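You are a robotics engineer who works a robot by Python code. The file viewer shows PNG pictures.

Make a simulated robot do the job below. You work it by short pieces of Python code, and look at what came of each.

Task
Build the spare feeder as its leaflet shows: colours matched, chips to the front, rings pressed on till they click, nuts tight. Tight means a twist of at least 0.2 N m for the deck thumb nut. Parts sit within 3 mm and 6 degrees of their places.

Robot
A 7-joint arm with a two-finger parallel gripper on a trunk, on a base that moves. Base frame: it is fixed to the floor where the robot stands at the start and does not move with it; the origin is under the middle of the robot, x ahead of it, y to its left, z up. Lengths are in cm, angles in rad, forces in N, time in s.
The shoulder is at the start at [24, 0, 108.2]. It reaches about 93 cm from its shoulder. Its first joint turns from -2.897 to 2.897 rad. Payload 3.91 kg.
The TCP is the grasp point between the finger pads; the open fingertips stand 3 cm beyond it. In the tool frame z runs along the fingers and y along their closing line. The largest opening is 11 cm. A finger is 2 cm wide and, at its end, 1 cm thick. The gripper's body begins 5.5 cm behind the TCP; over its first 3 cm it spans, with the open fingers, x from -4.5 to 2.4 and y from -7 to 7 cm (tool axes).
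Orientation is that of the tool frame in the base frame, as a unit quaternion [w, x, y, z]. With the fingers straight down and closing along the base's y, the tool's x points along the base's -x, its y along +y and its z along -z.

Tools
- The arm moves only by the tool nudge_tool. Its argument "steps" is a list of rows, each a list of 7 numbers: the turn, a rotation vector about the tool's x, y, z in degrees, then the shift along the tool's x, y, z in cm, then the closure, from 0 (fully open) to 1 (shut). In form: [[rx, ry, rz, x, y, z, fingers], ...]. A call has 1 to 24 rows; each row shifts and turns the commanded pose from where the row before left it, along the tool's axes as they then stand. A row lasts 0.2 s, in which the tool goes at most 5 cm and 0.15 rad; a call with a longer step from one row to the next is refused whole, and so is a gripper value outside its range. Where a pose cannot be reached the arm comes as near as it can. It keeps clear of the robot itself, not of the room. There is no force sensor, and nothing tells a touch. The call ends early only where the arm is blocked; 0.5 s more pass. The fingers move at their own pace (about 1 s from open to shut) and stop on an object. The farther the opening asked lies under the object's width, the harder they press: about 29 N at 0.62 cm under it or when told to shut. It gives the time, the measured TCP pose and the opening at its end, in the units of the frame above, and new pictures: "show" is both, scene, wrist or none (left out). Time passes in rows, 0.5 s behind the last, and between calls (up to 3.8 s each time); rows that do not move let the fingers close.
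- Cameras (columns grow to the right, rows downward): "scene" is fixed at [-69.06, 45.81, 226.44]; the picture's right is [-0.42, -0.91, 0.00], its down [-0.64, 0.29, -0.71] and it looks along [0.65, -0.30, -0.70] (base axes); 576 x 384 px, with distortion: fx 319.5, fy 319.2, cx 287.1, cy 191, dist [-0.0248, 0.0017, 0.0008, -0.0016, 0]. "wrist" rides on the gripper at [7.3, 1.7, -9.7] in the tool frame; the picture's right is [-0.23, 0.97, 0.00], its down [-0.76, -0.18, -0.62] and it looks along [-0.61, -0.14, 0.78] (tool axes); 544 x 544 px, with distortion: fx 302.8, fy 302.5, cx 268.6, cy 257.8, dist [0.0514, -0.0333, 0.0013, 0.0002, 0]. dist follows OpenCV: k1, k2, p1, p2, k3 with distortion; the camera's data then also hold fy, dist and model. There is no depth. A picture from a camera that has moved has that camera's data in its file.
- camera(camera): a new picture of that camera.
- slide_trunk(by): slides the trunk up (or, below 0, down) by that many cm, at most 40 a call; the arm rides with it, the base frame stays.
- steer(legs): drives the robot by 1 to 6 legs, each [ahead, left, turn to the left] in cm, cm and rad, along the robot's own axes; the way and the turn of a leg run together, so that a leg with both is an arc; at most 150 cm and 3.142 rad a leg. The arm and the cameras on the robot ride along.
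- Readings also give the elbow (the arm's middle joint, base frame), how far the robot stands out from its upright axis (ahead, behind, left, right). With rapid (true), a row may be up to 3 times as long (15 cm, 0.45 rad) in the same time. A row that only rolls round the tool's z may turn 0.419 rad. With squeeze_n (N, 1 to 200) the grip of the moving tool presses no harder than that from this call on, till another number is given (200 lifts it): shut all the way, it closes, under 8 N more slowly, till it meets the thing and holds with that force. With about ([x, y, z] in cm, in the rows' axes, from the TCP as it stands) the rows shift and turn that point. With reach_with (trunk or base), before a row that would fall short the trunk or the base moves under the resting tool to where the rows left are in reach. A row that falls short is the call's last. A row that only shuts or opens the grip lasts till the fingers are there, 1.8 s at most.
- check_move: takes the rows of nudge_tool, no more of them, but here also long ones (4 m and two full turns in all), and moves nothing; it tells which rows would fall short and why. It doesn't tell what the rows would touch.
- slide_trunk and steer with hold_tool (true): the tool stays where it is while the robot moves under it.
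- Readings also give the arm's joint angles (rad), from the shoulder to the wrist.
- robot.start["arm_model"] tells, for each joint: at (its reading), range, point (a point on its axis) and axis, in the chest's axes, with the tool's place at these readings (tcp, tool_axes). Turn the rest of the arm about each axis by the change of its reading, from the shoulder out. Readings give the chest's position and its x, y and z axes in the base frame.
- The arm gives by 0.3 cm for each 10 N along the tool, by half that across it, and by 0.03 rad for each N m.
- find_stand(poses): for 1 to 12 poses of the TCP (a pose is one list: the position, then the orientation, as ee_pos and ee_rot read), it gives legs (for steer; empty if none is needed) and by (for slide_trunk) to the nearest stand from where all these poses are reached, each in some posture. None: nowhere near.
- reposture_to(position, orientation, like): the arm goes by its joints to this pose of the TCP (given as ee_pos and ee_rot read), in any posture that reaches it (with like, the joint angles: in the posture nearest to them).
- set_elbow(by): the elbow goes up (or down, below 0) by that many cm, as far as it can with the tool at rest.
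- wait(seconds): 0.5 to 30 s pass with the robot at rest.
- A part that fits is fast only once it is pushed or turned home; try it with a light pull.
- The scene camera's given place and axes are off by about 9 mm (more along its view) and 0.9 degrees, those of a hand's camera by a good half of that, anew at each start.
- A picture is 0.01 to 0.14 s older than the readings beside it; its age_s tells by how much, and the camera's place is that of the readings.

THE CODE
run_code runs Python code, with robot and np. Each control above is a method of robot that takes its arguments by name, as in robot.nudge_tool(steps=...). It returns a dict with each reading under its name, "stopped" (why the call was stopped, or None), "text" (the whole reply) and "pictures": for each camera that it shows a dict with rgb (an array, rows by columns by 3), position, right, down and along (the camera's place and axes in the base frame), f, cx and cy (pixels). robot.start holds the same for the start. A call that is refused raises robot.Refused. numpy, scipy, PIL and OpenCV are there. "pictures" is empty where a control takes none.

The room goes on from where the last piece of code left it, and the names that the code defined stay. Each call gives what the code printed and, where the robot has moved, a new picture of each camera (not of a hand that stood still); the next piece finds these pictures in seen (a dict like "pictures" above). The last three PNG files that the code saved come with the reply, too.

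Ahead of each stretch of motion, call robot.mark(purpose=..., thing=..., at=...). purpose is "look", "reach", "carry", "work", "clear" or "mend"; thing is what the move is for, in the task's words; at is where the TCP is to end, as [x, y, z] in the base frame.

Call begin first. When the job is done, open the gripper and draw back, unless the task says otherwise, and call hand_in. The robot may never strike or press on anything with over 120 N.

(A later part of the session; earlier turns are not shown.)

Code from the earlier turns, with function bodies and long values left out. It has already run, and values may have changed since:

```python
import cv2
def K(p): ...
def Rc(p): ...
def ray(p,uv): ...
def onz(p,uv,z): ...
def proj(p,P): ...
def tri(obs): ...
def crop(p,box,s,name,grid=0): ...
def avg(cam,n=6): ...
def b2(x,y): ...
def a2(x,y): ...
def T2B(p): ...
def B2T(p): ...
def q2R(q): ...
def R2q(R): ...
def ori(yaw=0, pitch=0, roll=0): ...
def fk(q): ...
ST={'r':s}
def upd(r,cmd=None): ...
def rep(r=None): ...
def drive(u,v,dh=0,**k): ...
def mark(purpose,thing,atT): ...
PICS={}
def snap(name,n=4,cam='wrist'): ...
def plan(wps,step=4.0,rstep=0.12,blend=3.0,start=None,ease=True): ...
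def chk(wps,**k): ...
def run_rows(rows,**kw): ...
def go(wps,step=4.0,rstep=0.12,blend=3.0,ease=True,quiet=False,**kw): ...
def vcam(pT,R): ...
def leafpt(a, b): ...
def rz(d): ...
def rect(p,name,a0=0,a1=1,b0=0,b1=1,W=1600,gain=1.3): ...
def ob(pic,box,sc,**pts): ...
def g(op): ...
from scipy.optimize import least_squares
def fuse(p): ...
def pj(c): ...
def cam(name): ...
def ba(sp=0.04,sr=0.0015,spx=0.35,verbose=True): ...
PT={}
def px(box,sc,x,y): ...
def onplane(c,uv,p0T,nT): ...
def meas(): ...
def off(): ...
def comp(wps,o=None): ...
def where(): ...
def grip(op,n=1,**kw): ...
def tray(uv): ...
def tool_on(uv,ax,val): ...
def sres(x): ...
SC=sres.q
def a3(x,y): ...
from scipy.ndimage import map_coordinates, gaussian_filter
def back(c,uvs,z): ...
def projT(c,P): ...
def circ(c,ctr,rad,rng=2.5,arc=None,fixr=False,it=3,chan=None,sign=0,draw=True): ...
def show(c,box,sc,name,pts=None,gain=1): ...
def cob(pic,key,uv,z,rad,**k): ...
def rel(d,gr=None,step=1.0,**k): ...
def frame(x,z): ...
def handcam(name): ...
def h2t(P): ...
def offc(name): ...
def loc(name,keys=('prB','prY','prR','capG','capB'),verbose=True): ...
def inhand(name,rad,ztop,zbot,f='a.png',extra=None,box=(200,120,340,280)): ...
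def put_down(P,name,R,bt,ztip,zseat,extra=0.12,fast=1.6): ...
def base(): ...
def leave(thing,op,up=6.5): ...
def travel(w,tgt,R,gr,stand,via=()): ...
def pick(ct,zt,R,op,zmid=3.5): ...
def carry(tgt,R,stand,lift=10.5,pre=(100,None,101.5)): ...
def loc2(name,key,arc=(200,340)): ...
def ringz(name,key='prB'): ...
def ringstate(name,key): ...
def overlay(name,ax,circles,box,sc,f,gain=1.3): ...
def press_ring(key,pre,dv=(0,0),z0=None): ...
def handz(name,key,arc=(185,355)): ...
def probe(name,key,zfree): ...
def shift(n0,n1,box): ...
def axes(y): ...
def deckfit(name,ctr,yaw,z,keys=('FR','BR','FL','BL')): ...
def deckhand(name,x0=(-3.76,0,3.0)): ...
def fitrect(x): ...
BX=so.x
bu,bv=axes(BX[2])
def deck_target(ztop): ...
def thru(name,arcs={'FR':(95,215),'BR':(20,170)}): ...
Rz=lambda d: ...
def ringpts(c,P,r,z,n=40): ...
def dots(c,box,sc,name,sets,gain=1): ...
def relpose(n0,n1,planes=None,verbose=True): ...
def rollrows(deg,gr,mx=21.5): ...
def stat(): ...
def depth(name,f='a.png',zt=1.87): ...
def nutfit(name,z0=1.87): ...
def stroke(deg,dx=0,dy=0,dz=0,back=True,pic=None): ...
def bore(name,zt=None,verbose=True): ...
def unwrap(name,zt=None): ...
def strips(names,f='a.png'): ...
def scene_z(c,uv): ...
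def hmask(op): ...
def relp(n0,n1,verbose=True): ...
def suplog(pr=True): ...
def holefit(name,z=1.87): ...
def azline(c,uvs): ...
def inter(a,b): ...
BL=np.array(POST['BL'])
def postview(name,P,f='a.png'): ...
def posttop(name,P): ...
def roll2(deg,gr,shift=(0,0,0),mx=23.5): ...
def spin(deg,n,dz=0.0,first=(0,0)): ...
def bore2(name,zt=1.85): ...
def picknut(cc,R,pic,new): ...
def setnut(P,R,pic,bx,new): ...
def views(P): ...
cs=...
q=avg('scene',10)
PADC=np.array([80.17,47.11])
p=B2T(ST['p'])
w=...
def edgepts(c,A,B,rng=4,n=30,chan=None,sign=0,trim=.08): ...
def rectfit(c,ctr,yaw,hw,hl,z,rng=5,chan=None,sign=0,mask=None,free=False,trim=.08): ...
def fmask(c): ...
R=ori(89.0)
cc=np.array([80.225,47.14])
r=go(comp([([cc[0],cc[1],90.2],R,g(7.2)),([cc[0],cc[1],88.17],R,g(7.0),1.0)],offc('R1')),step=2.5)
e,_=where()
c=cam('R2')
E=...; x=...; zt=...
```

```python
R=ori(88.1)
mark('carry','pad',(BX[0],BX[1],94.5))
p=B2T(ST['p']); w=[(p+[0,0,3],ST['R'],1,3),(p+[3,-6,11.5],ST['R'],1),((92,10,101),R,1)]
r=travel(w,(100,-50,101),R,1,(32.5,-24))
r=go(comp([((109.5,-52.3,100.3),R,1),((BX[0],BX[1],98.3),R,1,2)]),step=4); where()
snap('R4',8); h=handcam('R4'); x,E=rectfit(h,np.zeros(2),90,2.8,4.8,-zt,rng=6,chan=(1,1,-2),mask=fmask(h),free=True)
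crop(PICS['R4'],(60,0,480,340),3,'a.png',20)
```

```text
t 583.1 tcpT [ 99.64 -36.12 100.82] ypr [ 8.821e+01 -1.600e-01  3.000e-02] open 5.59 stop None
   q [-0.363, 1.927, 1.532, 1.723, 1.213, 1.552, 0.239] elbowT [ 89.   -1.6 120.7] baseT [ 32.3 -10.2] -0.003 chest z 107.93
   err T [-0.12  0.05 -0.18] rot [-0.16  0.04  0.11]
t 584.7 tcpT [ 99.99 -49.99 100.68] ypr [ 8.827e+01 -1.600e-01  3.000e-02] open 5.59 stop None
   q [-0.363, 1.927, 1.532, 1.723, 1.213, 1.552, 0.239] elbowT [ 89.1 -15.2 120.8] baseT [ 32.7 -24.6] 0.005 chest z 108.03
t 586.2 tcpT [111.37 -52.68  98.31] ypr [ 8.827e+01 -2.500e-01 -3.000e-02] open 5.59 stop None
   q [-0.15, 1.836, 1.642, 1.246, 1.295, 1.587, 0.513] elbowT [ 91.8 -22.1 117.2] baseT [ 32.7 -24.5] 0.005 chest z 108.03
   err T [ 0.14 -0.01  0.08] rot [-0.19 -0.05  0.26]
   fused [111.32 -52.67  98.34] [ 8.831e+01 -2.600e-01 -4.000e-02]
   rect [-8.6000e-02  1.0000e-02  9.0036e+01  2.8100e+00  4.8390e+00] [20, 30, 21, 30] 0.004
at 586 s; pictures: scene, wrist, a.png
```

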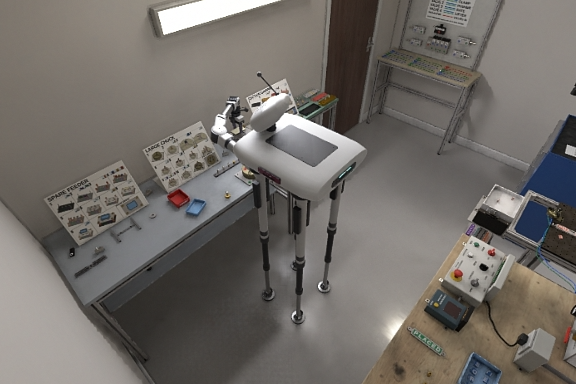

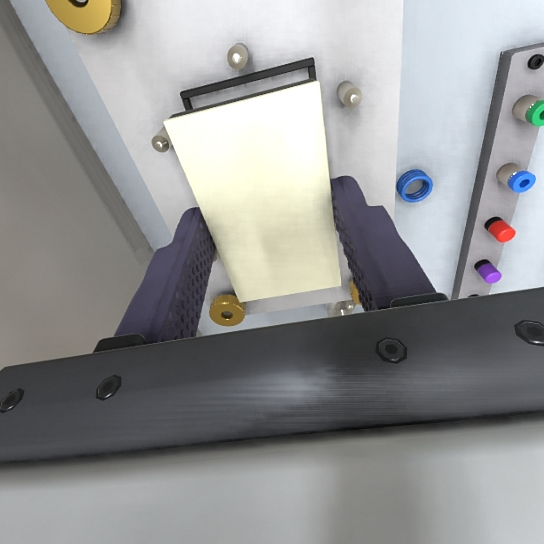

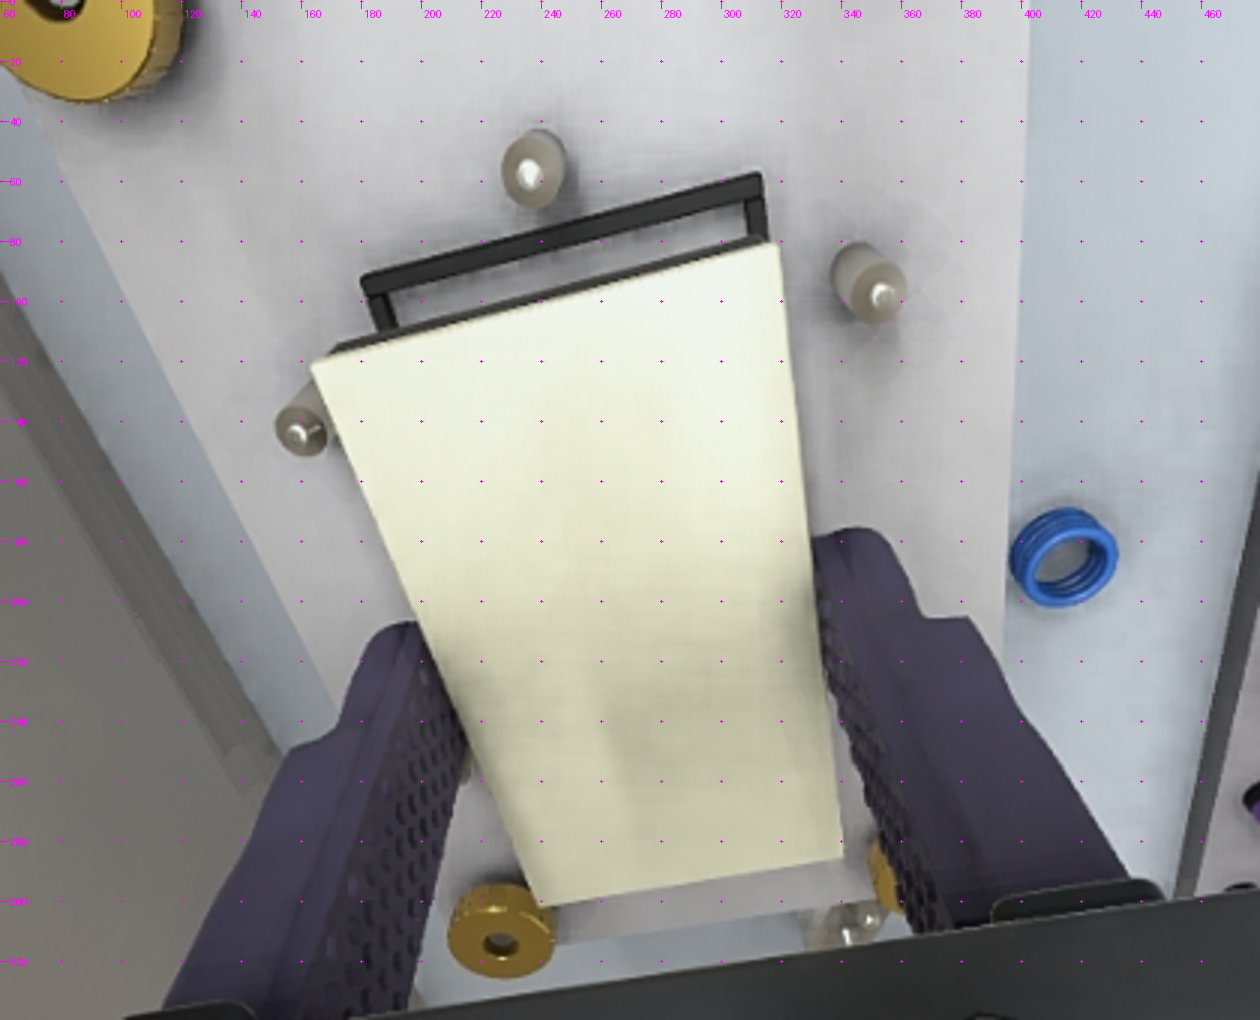

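```python
c=cam('R4'); C=np.r_[BX[:2],91.63]
A=C-5.0*bv-2.8*bu; B=C-5.0*bv+2.8*bu
for off_,nm in [(0,'inner'),(-.28,'outer')]:
    E,w_=edgepts(c,A+off_*bv,B+off_*bv,rng=3); Q=back(c,E,91.63 if nm=='inner' else 91.38); k=np.polyfit((Q-C)@bu,(Q-C)@bv,1); print(nm,k.round(3),np.degrees(k[0]).round(2),len(E))
for s in (1,-1):
    for uu in (2.9,3.16):
        E,w_=edgepts(c,C+s*uu*bu-4.9*bv,C+s*uu*bu-4.5*bv,rng=2.5,n=8); print(s,uu,((back(c,E,91.63)-C)@bu).mean().round(3),((back(c,E,91.38)-C)@bu).mean().round(3),len(E))
print('BL nut',circ(c,np.r_[BL[:2],92.8],.455,rng=4,draw=False)[0]-BL, 'caps',[(circ(c,PT[k],.69,rng=4,draw=False)[0]-PT[k]).round(2) for k in ('capB',)])
crop(PICS['R4'],(170,45,330,120),8,'a.png',10)
# whole fence in an earlier picture
for n in ['N7','Q4','O4','P4','M1','M2','K1']:
    print(n,B2T(cam(n)['position']).round(1))
```

```text
Traceback (most recent call last):
  File "code160", line 4, in <module>
    E,w_=edgepts(c,A+off_*bv,B+off_*bv,rng=3); Q=back(c,E,91.63 if nm=='inner' else 91.38); k=np.polyfit((Q-C)@bu,(Q-C)@bv,1); print(nm,k.round(3),np.degrees(k[0]).round(2),len(E))
                                                 ~~~~^^^^^^^^^^^^^^^^^^^^^^^^^^^^^^^^^^^^^
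  File "code24", line 5, in back
    n=cv2.undistortPointsIter(np.array(uvs,float).reshape(-1,1,2),KK,DD,None,None,(3,50,1e-9))[:,0]
      ~~~~~~~~~~~~~~~~~~~~~~~^^^^^^^^^^^^^^^^^^^^^^^^^^^^^^^^^^^^^^^^^^^^^^^^^^^^^^^^^^^^^^^^^
cv2.error: OpenCV(4.12.0) /io/opencv/modules/calib3d/src/undistort.dispatch.cpp:347: error: (-215:Assertion failed) CV_IS_MAT(_src) && CV_IS_MAT(_dst) && (_src->rows == 1 || _src->cols == 1) && (_dst->rows == 1 || _dst->cols == 1) && _src->cols + _src->rows - 1 == _dst->rows + _dst->cols - 1 && (CV_MAT_TYPE(_src->type) == CV_32FC2 || CV_MAT_TYPE(_src->type) == CV_64FC2) && (CV_MAT_TYPE(_dst->type) == CV_32FC2 || CV_MAT_TYPE(_dst->type) == CV_64FC2) in function 'cvUndistortPointsInternal'
at 586 s; pictures: none, as the robot has not moved
```

```python
c=cam('R4'); C=np.r_[BX[:2],91.63]
print(projT(c,[C-5*bv-2.9*bu,C-5*bv+2.9*bu]))
crop(PICS['R4'],(170,45,330,120),8,'a.png',10)
print('BL nut',circ(c,np.r_[BL[:2],92.8],.455,rng=4,draw=False)[0]-BL, 'caps',[(circ(c,PT[k],.69,rng=4,draw=False)[0]-PT[k]).round(2) for k in ('capB',)])
crop(PICS['Q4'],(330,60,544,310),5,'b.png',10)
```

```text
[[309.1878946   60.89757642]
 [187.32358661  93.10808609]]
BL nut [ 0.18514617 -0.04179801  0.21726017] caps [array([ 0.08, -0.02,  0.  ])]
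at 586 s; pictures: a.png, b.png
```

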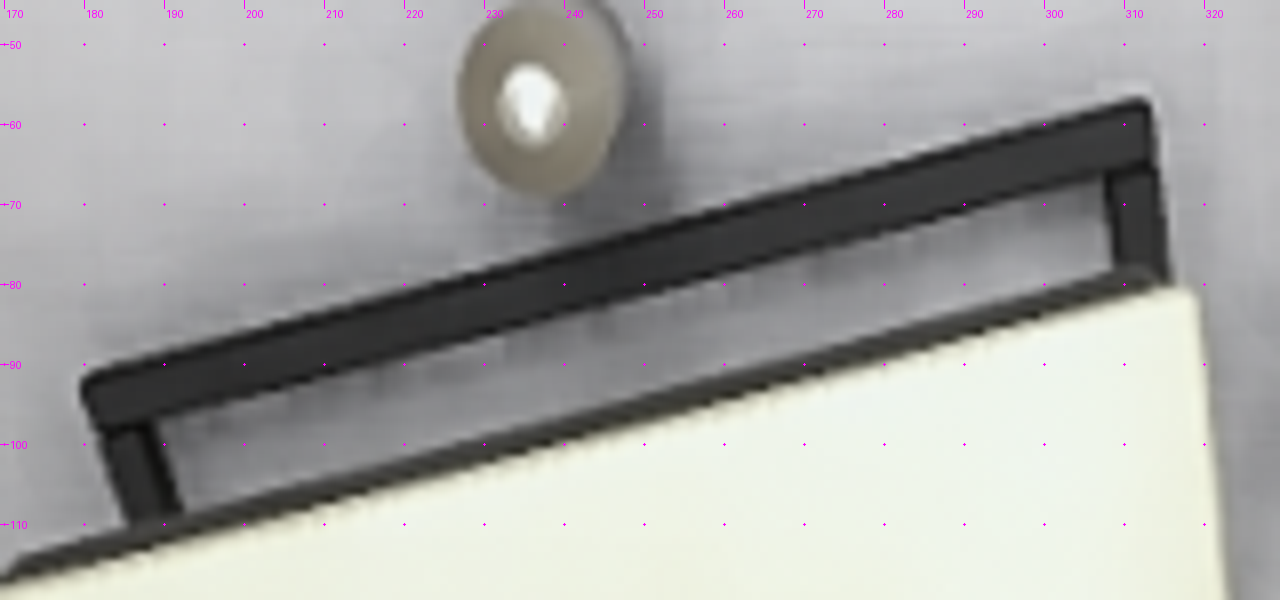

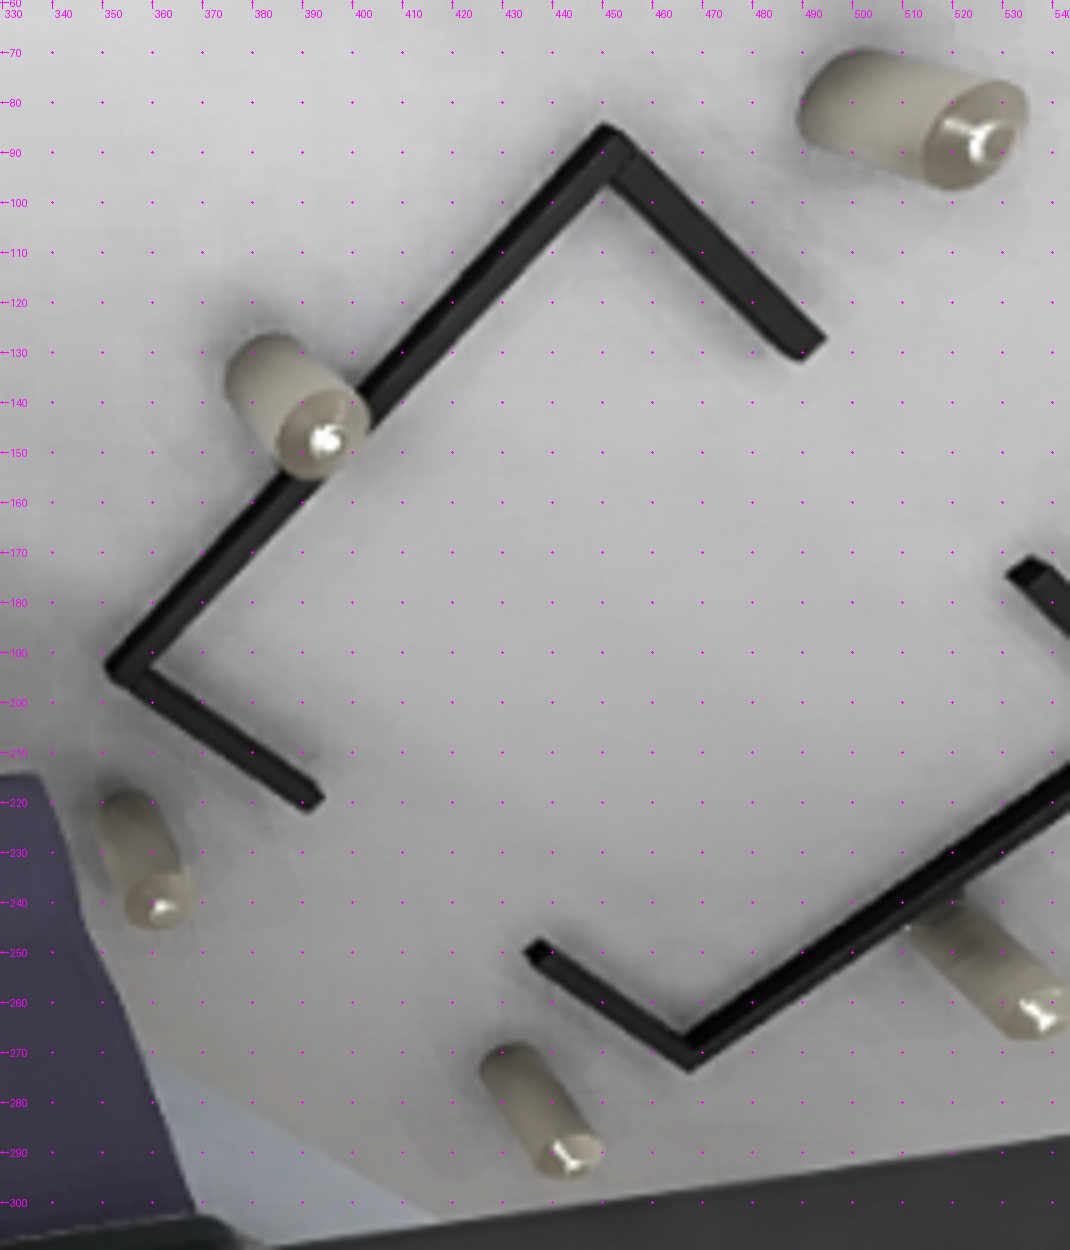

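```python
def dk(c,uv,z): 
    d=back(c,uv,z)-np.r_[BX[:2],z]; return np.c_[d@bu,d@bv].round(3).tolist()
c=cam('Q4'); print('Q4 inner',dk(c,[(451.5,96),(359.5,192.7)],91.63),dk(c,[(467,266.5)],91.38),'outer',dk(c,[(450.8,84),(350.3,192.7)],91.38),dk(c,[(467.3,274.3)],91.63))
c=cam('R4'); print('R4 inner top edge',dk(c,[(307.3,67),(250,81.6),(189.7,96.5)],91.63),'inner sides at foot',dk(c,[(307.8,72),(191.5,103)],91.38),'outer',dk(c,[(314.3,70),(183.3,104)],91.63),dk(c,[(312.8,56.7),(179.3,91.5)],91.5))
E,w_=edgepts(c,C-4.78*bv-2.7*bu,C-4.78*bv+2.7*bu,rng=3); Q=np.array(dk(c,E,91.63)); k=np.polyfit(Q[:,0],Q[:,1],1); print(k,np.degrees(k[0]))
e=B2T(c['fe']); print('tcp',[(e-C)@bu,(e-C)@bv],e[2])
```

```text
Q4 inner [[-2.93, -4.671], [2.768, -4.713]] [[2.816, 5.139]] outer [[-3.248, -4.977], [3.108, -5.002]] [[3.161, 5.467]]
R4 inner top edge [[-2.786, -4.791], [-0.116, -4.813], [2.845, -4.842]] inner sides at foot [[-2.801, -4.559], [2.934, -4.526]] outer [[-3.079, -4.606], [3.269, -4.606]] [[-3.09, -5.104], [3.281, -5.129]]
[-3.62501277e-03 -4.81069782e+00] -0.20769793244900556
tcp [np.float64(0.05198770874706098), np.float64(-0.0406813888023772)] 98.33834074042889
at 586 s; pictures: none, as the robot has not moved
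```

```python
R=ori(87.87); o=offc('R4'); tg=np.r_[BX[:2],0]+bu*.09+bv*.145
r=go(comp([((tg[0],tg[1],96.6),R,1,1.2),((tg[0],tg[1],95.1),R,1,.7)],o),blend=0,ease=False); where()
snap('R5',8); c=cam('R5'); h=handcam('R5'); x,E=rectfit(h,np.zeros(2),90,2.8,4.8,-zt,rng=6,chan=(1,1,-2),mask=fmask(h),free=True)
crop(PICS['R5'],(145,55,345,140),6.4,'a.png',10); e=B2T(c['fe']); print('tcp',[(e-C)@bu,(e-C)@bv],e[2])
```

```text
t 587.3 tcpT [111.25 -52.45  95.09] ypr [87.86 -0.19 -0.13] open 5.59 stop None
   q [-0.161, 1.796, 1.669, 1.276, 1.326, 1.541, 0.511] elbowT [ 91.8 -21.8 115.9] baseT [ 32.7 -24.5] 0.005 chest z 108.03
   err T [-0.02  0.03  0.1 ] rot [-0.38 -0.17  0.29]
   fused [111.33 -52.45  95.09] [ 8.785e+01 -1.900e-01 -7.000e-02]
   rect [-8.0000e-02  1.3000e-02  9.0049e+01  2.8130e+00  4.8360e+00] [19, 30, 21, 30] 0.004
tcp [np.float64(0.05177453476165893), np.float64(0.18190982455103527)] 95.08829556720976
at 587 s; pictures: scene, wrist, a.png
```

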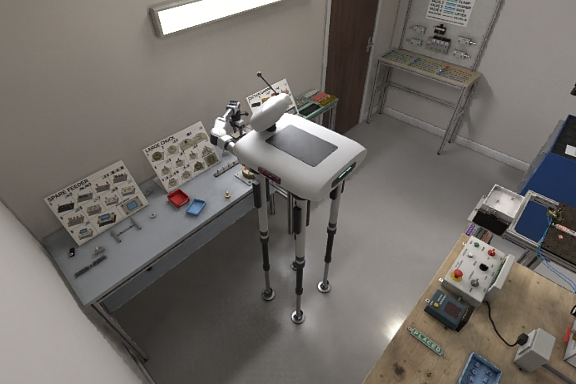

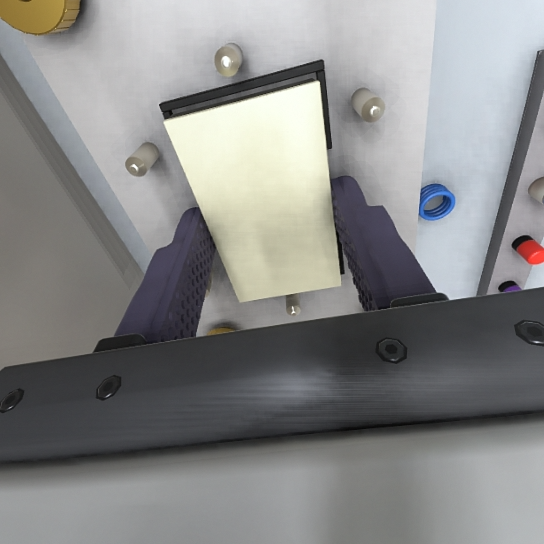

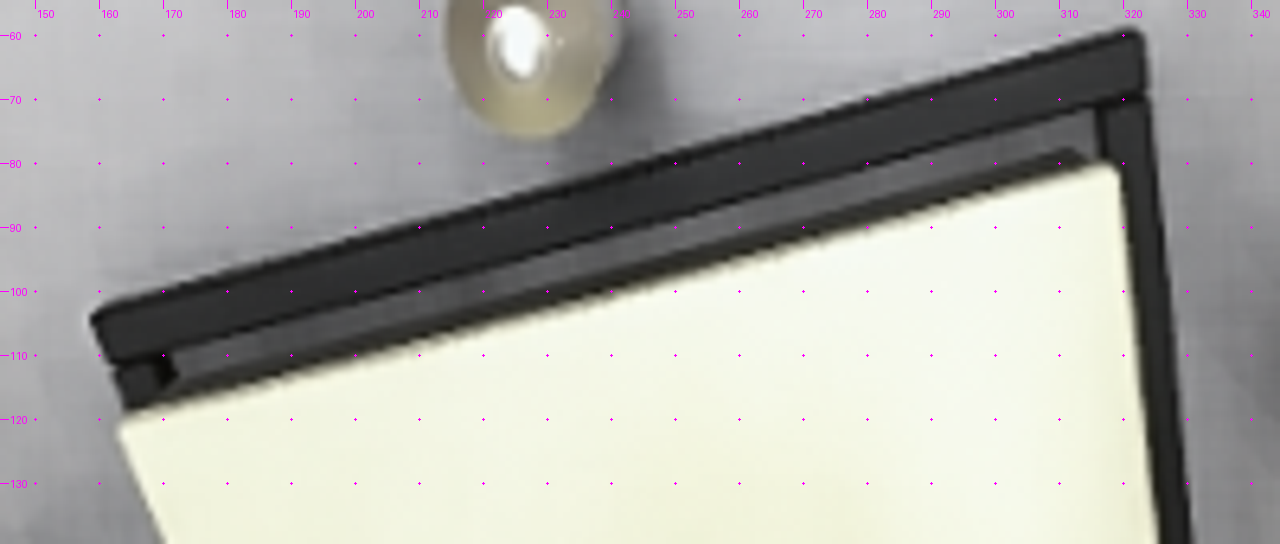

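```python
c=cam('R5'); zb=B2T(c['fe'])[2]-3.13
print('pad foot corners',dk(c,[(312.3,77.2),(171.2,114.8)],zb),'top',dk(c,[(319.3,81.5),(162.6,121.6)],zb+1))
print('fence inner',dk(c,[(315.5,71.6),(171.2,109.2)],91.63),'outer',dk(c,[(323.6,69.5),(161.5,111.5),(330.5,139)],91.63))
```

```text
pad foot corners [[-2.667, -4.668], [2.783, -4.662]] top [[-2.788, -4.653], [2.836, -4.683]]
fence inner [[-2.834, -4.762], [2.809, -4.796]] outer [[-3.127, -4.758], [3.213, -4.803], [-3.127, -2.26]]
at 587 s; pictures: none, as the robot has not moved
```

```python
r=rel((0,0,-.72),step=.3,ease=False); stat(); snap('R6',8); relp('R5','R6'); h=handcam('R6'); x,E=rectfit(h,np.zeros(2),90,2.8,4.8,-zt,rng=6,chan=(1,1,-2),mask=fmask(h),free=True)
crop(PICS['R6'],(145,55,355,300),4.5,'a.png',10)
# the tray, from stored pictures
for n,uv in [('w1',[(33.5,40),(103,112),(173,41)]),('D4',[(450,106),(484,191)])]:
    for z in (87,87.5,88): print(n,z,back(cam(n),uv,z).round(2).tolist())
print('scene',back(SC,[(185,210.7),(194,197.7),(206,200.3),(197.5,214)],87.5).round(1).tolist())
```

```text
t 588.1 tcpT [111.34 -52.32  94.55] ypr [ 8.786e+01 -9.000e-02 -6.000e-02] open 5.59 stop None
   q [-0.161, 1.787, 1.676, 1.276, 1.332, 1.534, 0.511] elbowT [ 91.8 -21.6 115.8] baseT [ 32.7 -24.5] 0.005 chest z 108.03
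   err T [0.07 0.17 0.28] rot [-0.29 -0.11  0.29]
t 588.1 yaw cmd 87.6 tcp [111.37 -52.39  94.56] dev [0.1  0.1  0.29] rot [-0.31 -0.1   0.31] open 5.59 q7 0.511 None
R5 R6 shift [ 0.022 -0.007 -0.646] turn [ 0.097 -0.055  0.042] 44 0.38
   rect [-7.6000e-02  9.0000e-03  9.0052e+01  2.8180e+00  4.8360e+00] [20, 30, 21, 30] 0.005
w1 87 [[80.64, 2.65, 87.0], [87.81, 5.58, 87.0], [83.71, 15.41, 87.0]]
w1 87.5 [[80.69, 2.96, 87.5], [87.75, 5.84, 87.5], [83.71, 15.54, 87.5]]
w1 88 [[80.73, 3.27, 88.0], [87.7, 6.11, 88.0], [83.71, 15.67, 88.0]]
D4 87 [[83.3, 15.5, 87.0], [76.4, 12.47, 87.0]]
D4 87.5 [[83.48, 15.74, 87.5], [76.74, 12.78, 87.5]]
D4 88 [[83.65, 15.97, 88.0], [77.08, 13.08, 88.0]]
scene [[131.4, -32.2, 87.5], [140.1, -48.1, 87.5], [129.9, -52.0, 87.5], [120.8, -35.8, 87.5]]
at 588 s; pictures: scene, wrist, a.png
```

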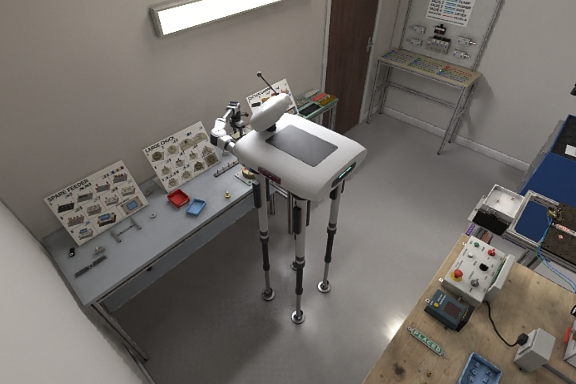

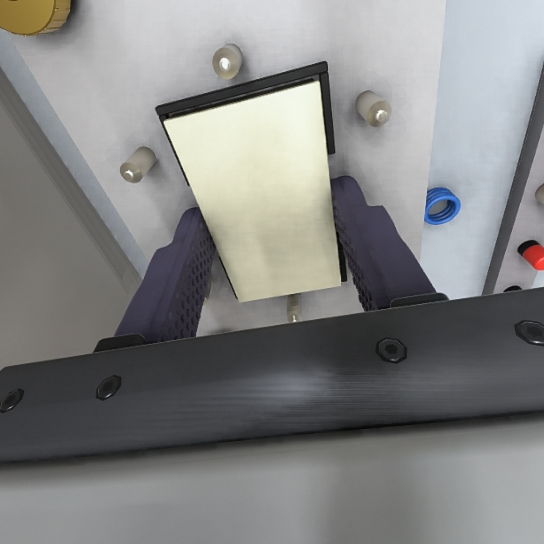

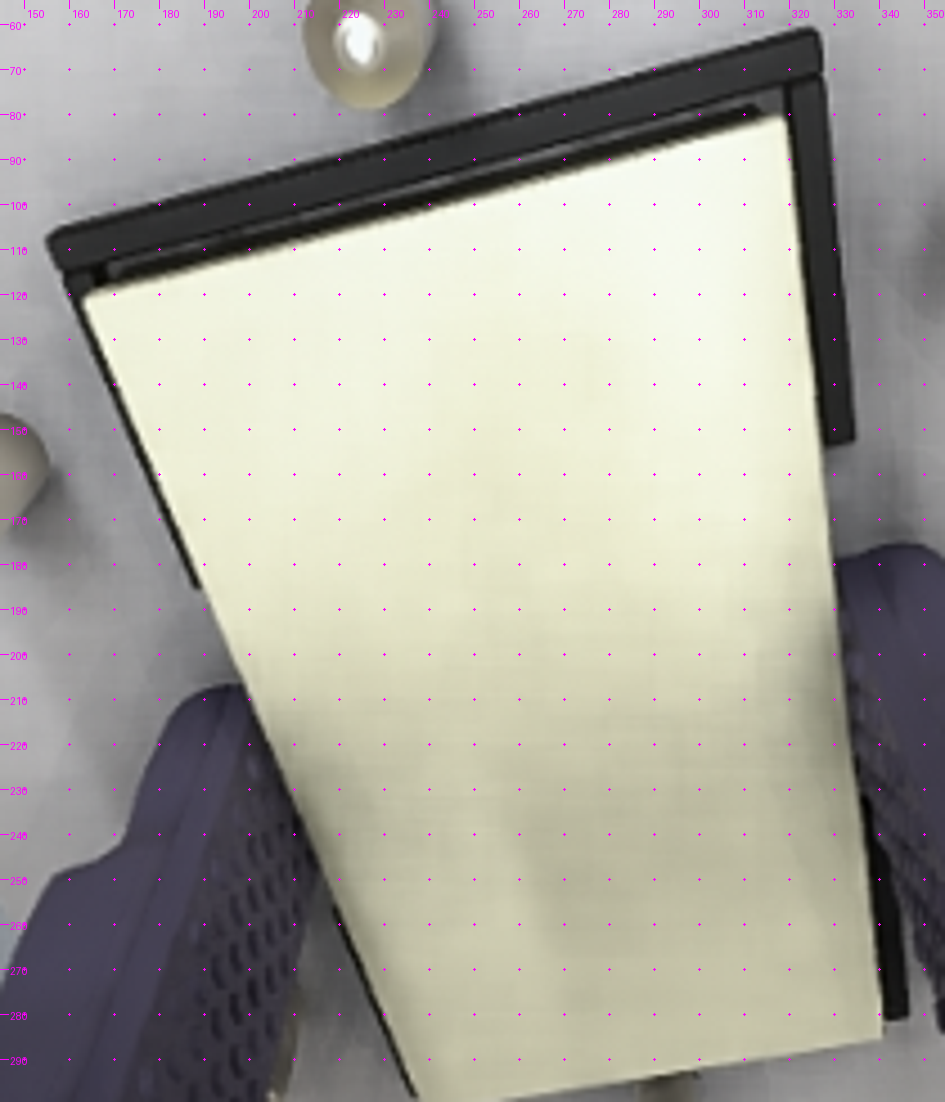

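```python
print('red tray',back(cam('w1'),[(129,137),(205,121)],88.5).round(1).tolist(),back(cam('w1'),[(150,125),(210,113)],85).round(1).tolist())
w=leave('pad',7.0,6); snap('R7',6)
TR=np.array([82.2,9.3]); R=ori(112.3)
mark('reach','tray',(TR[0],TR[1],88.5))
r=go(w+[((100,-38,101),ori(94),g(9)),((TR[0],TR[1],97.5),R,g(10))],step=4.6,rstep=.14,blend=5); where(); snap('S1',8)
crop(PICS['S1'],(120,0,420,300),3.6,'a.png',20); crop(PICS['R7'],(145,55,355,310),4,'b.png',10)
```

```text
red tray [[90.5, 7.7, 88.5], [90.7, 16.2, 88.5]] [[90.4, 9.0, 85.0], [90.7, 16.2, 85.0]]
   grip 6.97 t 588.7
t 592.7 tcpT [82.14  9.39 97.64] ypr [1.1261e+02 2.0000e-02 2.6000e-01] open 9.98 stop None
   q [-1.948, 1.672, 1.354, 2.047, 1.377, 1.717, 1.054] elbowT [ 46.6  10.2 112.5] baseT [ 32.7 -24.5] 0.005 chest z 107.96
   err T [-0.06  0.09  0.14] rot [-0.08  0.24  0.31]
   fused [82.13  9.39 97.66] [1.1257e+02 3.0000e-02 2.5000e-01]
at 593 s; pictures: scene, wrist, a.png, b.png
```

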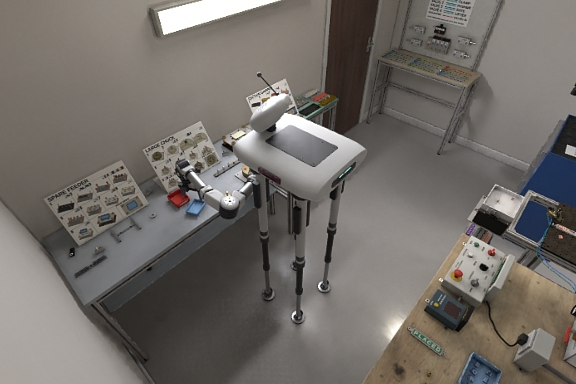

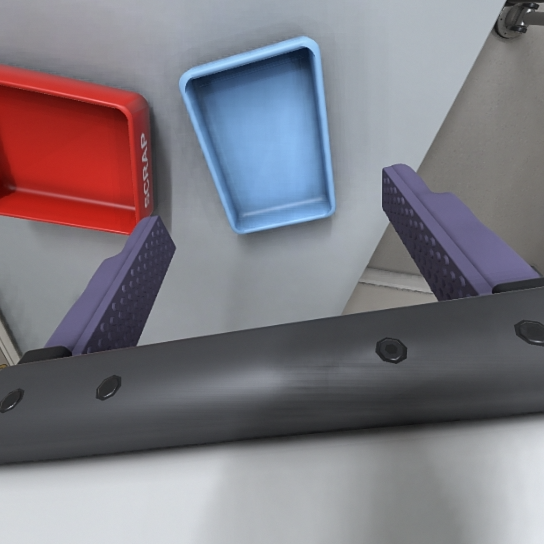

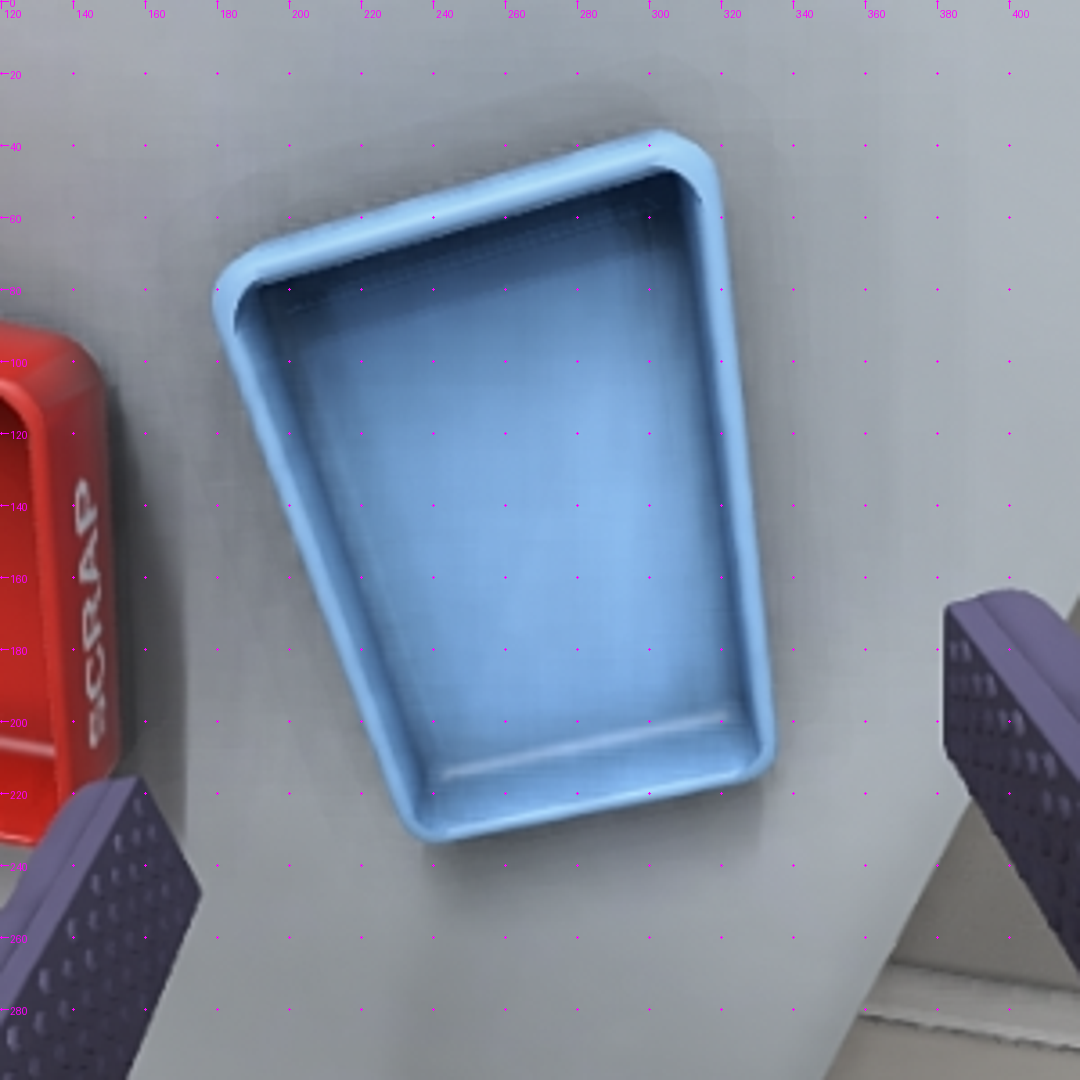

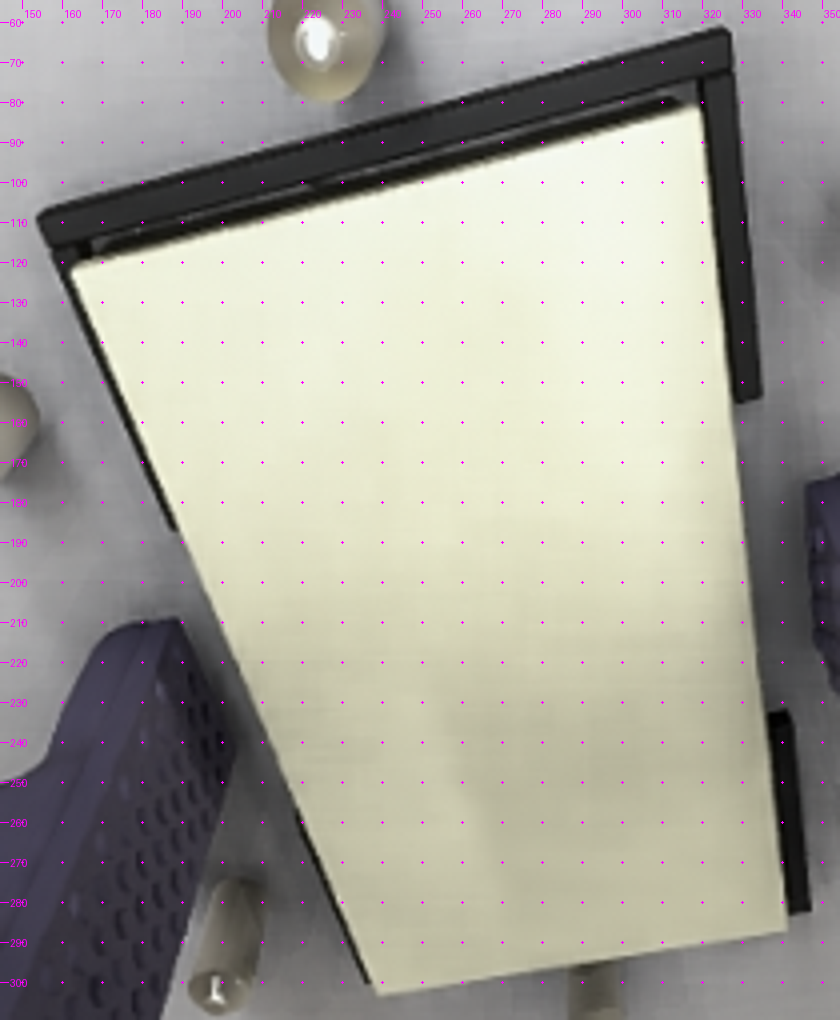

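```python
BLUE=(-1,0,1)
def boxedges(c,x,rng,z0=None,mask=None):
    """silhouette points of a box x=(u,v,yaw,hw,hl,ztop); each with its side and height"""
    a,b=axes(x[2]); out=[]; o=B2T(c['position'])
    for n_,t_,d,L in [(a,b,x[3],x[4]),(b,-a,x[4],x[3]),(-a,-b,x[3],x[4]),(-b,a,x[4],x[3])]:
        foot=(o-np.r_[x[:2],0])@n_>d; z=z0 if foot else x[5]
        C=np.r_[x[:2],z]+n_*d; E,w_=edgepts(c,C-t_*L,C+t_*L,rng,chan=BLUE,trim=.15)
        k=w_>8; E=E[k]
        if mask is not None and len(E): E=E[mask[E[:,1].round().astype(int),E[:,0].round().astype(int)]>0]
        out.append((E,foot))
    return out
def boxres(c,x,ed,z0):
    a,b=axes(x[2]); r_=[]
    for (E,foot),n_,d in zip(ed,(a,b,-a,-b),(x[3],x[4],x[3],x[4])):
        r_.append((back(c,E,z0 if foot else x[5])-np.r_[x[:2],0])@n_-d if len(E) else np.zeros(0))
    return r_
x=np.array([82.2,9.3,22.3,3.95,5.4,87.5]); names=['S1','w1','D4']
for rng in (6,3,2):
    ed={n:boxedges(cam(n),x,rng,85.1) for n in names}
    so=least_squares(lambda y:np.concatenate([np.concatenate(boxres(cam(n),y,ed[n],85.1))*(1 if n=='S1' else .4) for n in names])/.03,x,loss='cauchy'); x=so.x
print(x.round(3))
for n in names: print(n,[(len(r_),f,round(float(np.median(r_)),2) if len(r_) else None) for r_,(E,f) in zip(boxres(cam(n),x,ed[n],85.1),ed[n])])
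dots(cam('S1'),(160,20,360,250),4.5,'a.png',[(np.vstack([e for e,f in ed['S1']]),(255,0,0))])
TX=x.copy()
# pins on the deck
for n in ['R4','R5','R6','Q4','O4','N7','P9']:
    c=cam(n); o=[]
    for (pu,pv) in [(4.5,3.5),(4.5,-3.5),(-4.5,3.5),(-4.5,-3.5),(0,5.95),(0,-5.95)]:
        P_=np.r_[BX[:2],93.08]+bu*(pu+.05)+bv*(pv+.1); uv=projT(c,P_)[0]
        if uv.min()<15 or uv[0]>528 or uv[1]>200: continue
        az=np.degrees(np.arctan2(*(P_-B2T(c['position']))[[1,0]]))
        ct,r_,q=circ(c,P_,.4,rng=4,arc=(az-100,az+100),draw=False); d=ct-np.r_[BX[:2],93.08]
        o.append((round(d@bu,2),round(d@bv,2),round(r_,2),q[0]))
    print(n,[tuple(float(a) for a in t) for t in o])
```

```text
[82.199  9.298 22.846  3.933  5.391 87.804]
S1 [(30, np.False_, 0.01), (30, np.False_, -0.0), (30, np.False_, 0.0), (30, np.True_, 0.0)]
w1 [(30, np.True_, -0.12), (13, np.True_, -0.05), (13, np.False_, -0.06), (30, np.False_, -0.01)]
D4 [(0, np.True_, None), (15, np.True_, 0.06), (0, np.False_, None), (0, np.False_, None)]
R4 [(4.6, -3.47, 0.4, 120.0), (-4.42, -3.43, 0.4, 112.0), (0.07, -5.94, 0.4, 116.0)]
R5 [(4.53, -3.43, 0.4, 120.0), (-4.47, -3.4, 0.4, 120.0), (0.02, -5.9, 0.4, 120.0)]
R6 [(4.59, -3.34, 0.4, 120.0), (-4.48, -3.32, 0.4, 120.0), (0.05, -5.83, 0.4, 114.0)]
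Q4 [(-4.57, -3.33, 0.4, 101.0), (-0.06, -5.84, 0.41, 77.0)]
O4 [(4.55, 3.63, 0.35, 70.0), (-0.17, 6.13, 0.4, 120.0)]
N7 [(-4.5, 3.55, 0.4, 104.0), (0.03, 6.04, 0.4, 120.0)]
P9 [(-4.19, -3.42, 0.27, 64.0)]
at 593 s; pictures: a.png
```

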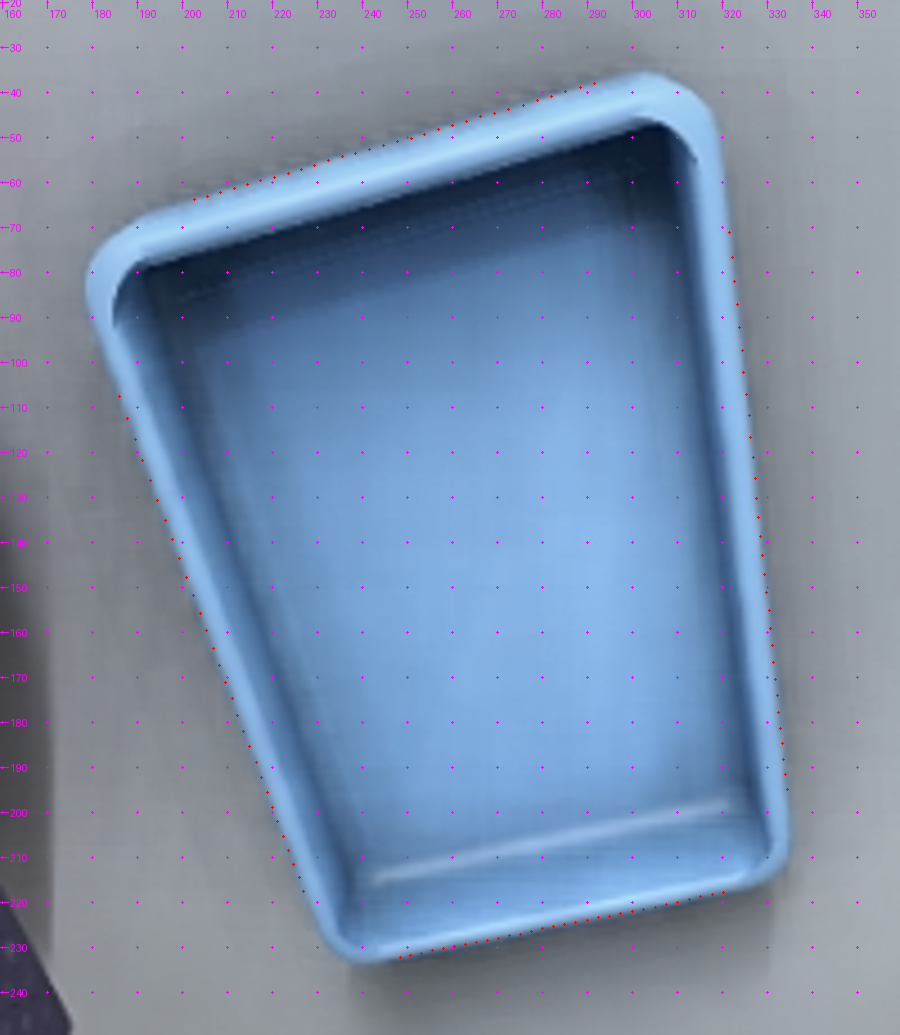

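```python
R=ori(112.85); cc=np.array([82.19,9.33])
r=go(comp([([cc[0],cc[1],91.5],R,g(9.6)),([cc[0],cc[1],88.45],R,g(9.4),1.2)],offc('S1')),step=2.5); e,_=where()
if not r['stopped']:
    snap('S2',4); grip(0,squeeze_n=18); snap('S3',8)
    c=cam('S2'); x=TX.copy()
    for rng in (6,3,2):
        ed={n:boxedges(cam(n),x,rng,85.1,fmask(cam(n))) for n in ('S1','S2')}
        so=least_squares(lambda y:np.concatenate([np.concatenate(boxres(cam(n),y,ed[n],85.1)) for n in ed])/.03,x,loss='cauchy'); x=so.x
    print(x.round(3)); TX=x.copy()
    crop(PICS['S3'],(80,0,440,340),3,'a.png',20)
```

```text
t 594.7 tcpT [82.37  9.25 88.53] ypr [112.4    0.13  -0.32] open 9.34 stop None
   q [-1.958, 1.564, 1.539, 2.093, 1.562, 1.599, 1.047] elbowT [ 46.3  10.5 107.7] baseT [ 32.7 -24.5] 0.005 chest z 107.96
   err T [0.1  0.01 0.24] rot [ 0.17 -0.   -0.18]
   fused [82.35  9.26 88.53] [ 1.1247e+02  5.0000e-02 -2.7000e-01]
   grip 7.97 t 595.9
[82.211  9.256 22.771  3.909  5.352 87.935]
at 596 s; pictures: scene, wrist, a.png
```

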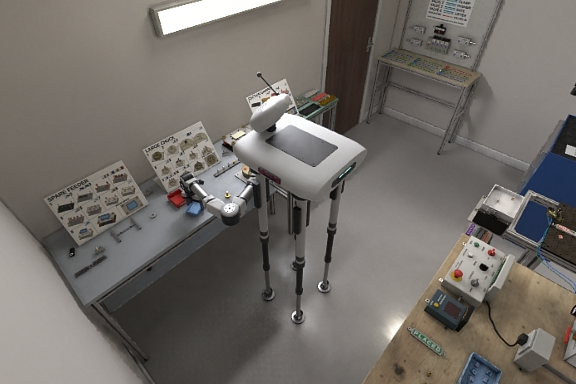

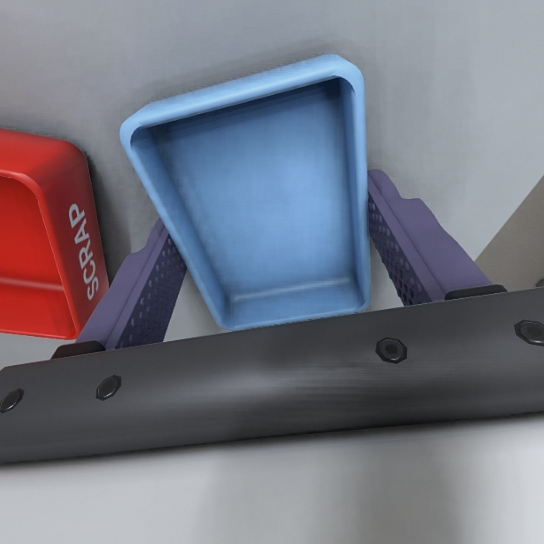

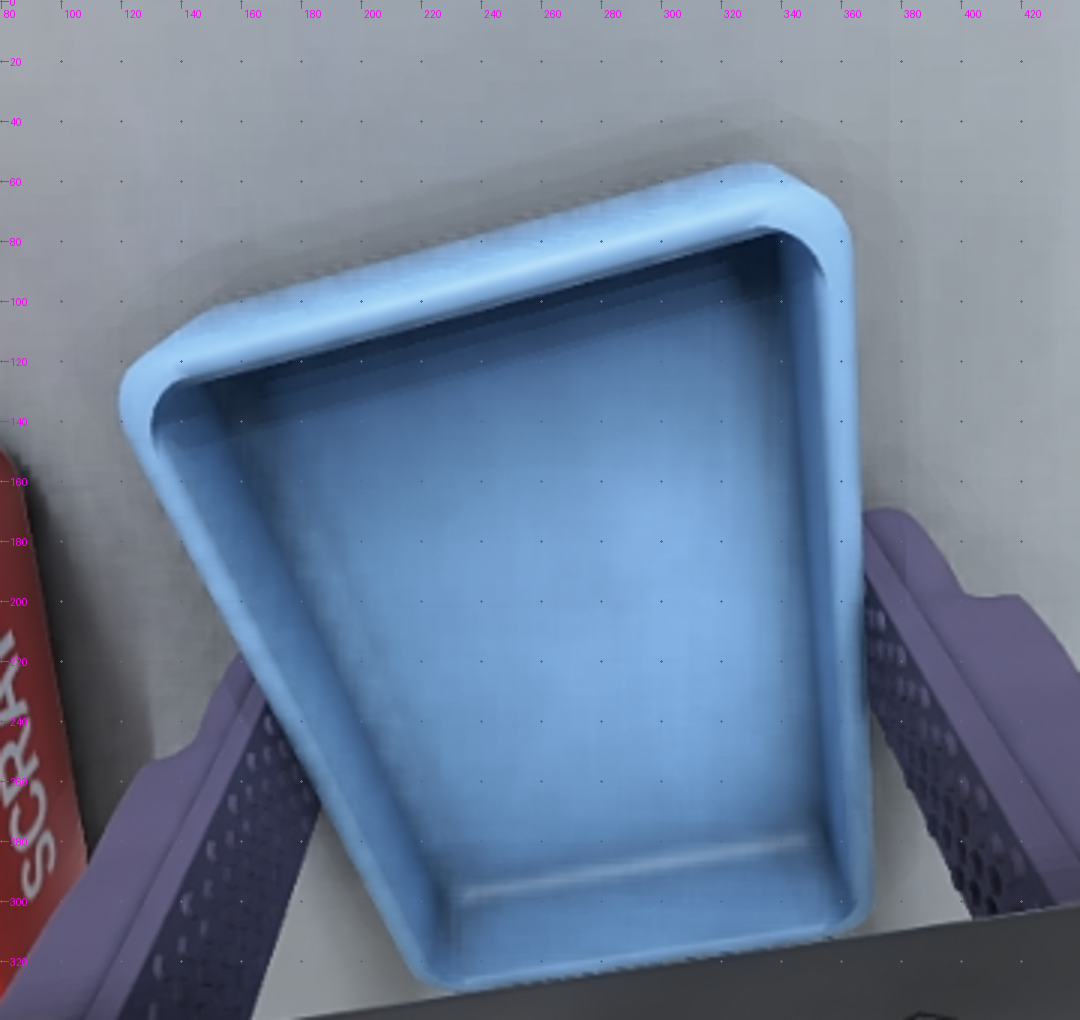

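```python
ZB=B2T(cam('S3')['fe'])[2]-85.0; print('bottom at tool z',ZB)
def trayhand(name):
    h=handcam(name); x=np.array([0,0,90,4.0,5.5,-(ZB-2.5)])
    for rng in (7,3,2):
        ed=boxedges(h,x,rng,-(ZB-.1),fmask(h))
        so=least_squares(lambda y:np.concatenate(boxres(h,np.r_[y[:3],4.0,y[3:]],ed,-(ZB-.1)))/.03,np.r_[x[:3],x[4:]],loss='cauchy'); y=so.x; x=np.r_[y[:3],4.0,y[3:]]
    print('   tray in hand',x.round(3),[len(e) for e,f in ed]); return x,ed
x,ed=trayhand('S3')
R=ori(87.9)
mark('carry','tray',(BX[0],BX[1],95.9))
p=B2T(ST['p'])
wp=[(p+[0,0,3],ST['R'],1,3),(p+[1,-5,12],ST['R'],1),((99,-40,101.5),ori(91),1),((109.5,-52,101),R,1),((BX[0]+.05,BX[1]+.08,98.8),R,1,2)]
r=go(wp,step=4.5,rstep=.12,blend=5); where()
snap('S4',8); x,ed=trayhand('S4'); crop(PICS['S4'],(60,0,480,340),3,'a.png',20)
```

```text
bottom at tool z 3.5420538601352547
   tray in hand [ 1.2200e-01  8.0000e-03  9.0312e+01  4.0000e+00  5.5070e+00 -9.7100e-01] [27, 30, 27, 8]
t 600.5 tcpT [111.21 -52.59  98.9 ] ypr [ 8.811e+01  3.000e-02 -2.500e-01] open 7.96 stop None
   q [-0.155, 1.815, 1.597, 1.248, 1.333, 1.621, 0.511] elbowT [ 91.7 -22.2 116.7] baseT [ 32.7 -24.5] 0.005 chest z 108.12
   err T [-0.11 -0.04  0.1 ] rot [ 0.02 -0.26  0.21]
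   fused [111.21 -52.51  98.9 ] [ 8.818e+01 -3.000e-02 -2.500e-01]
   tray in hand [ 1.2200e-01  1.1000e-02  9.0394e+01  4.0000e+00  5.5120e+00 -9.6300e-01] [25, 30, 27, 3]
at 600 s; pictures: scene, wrist, a.png
```

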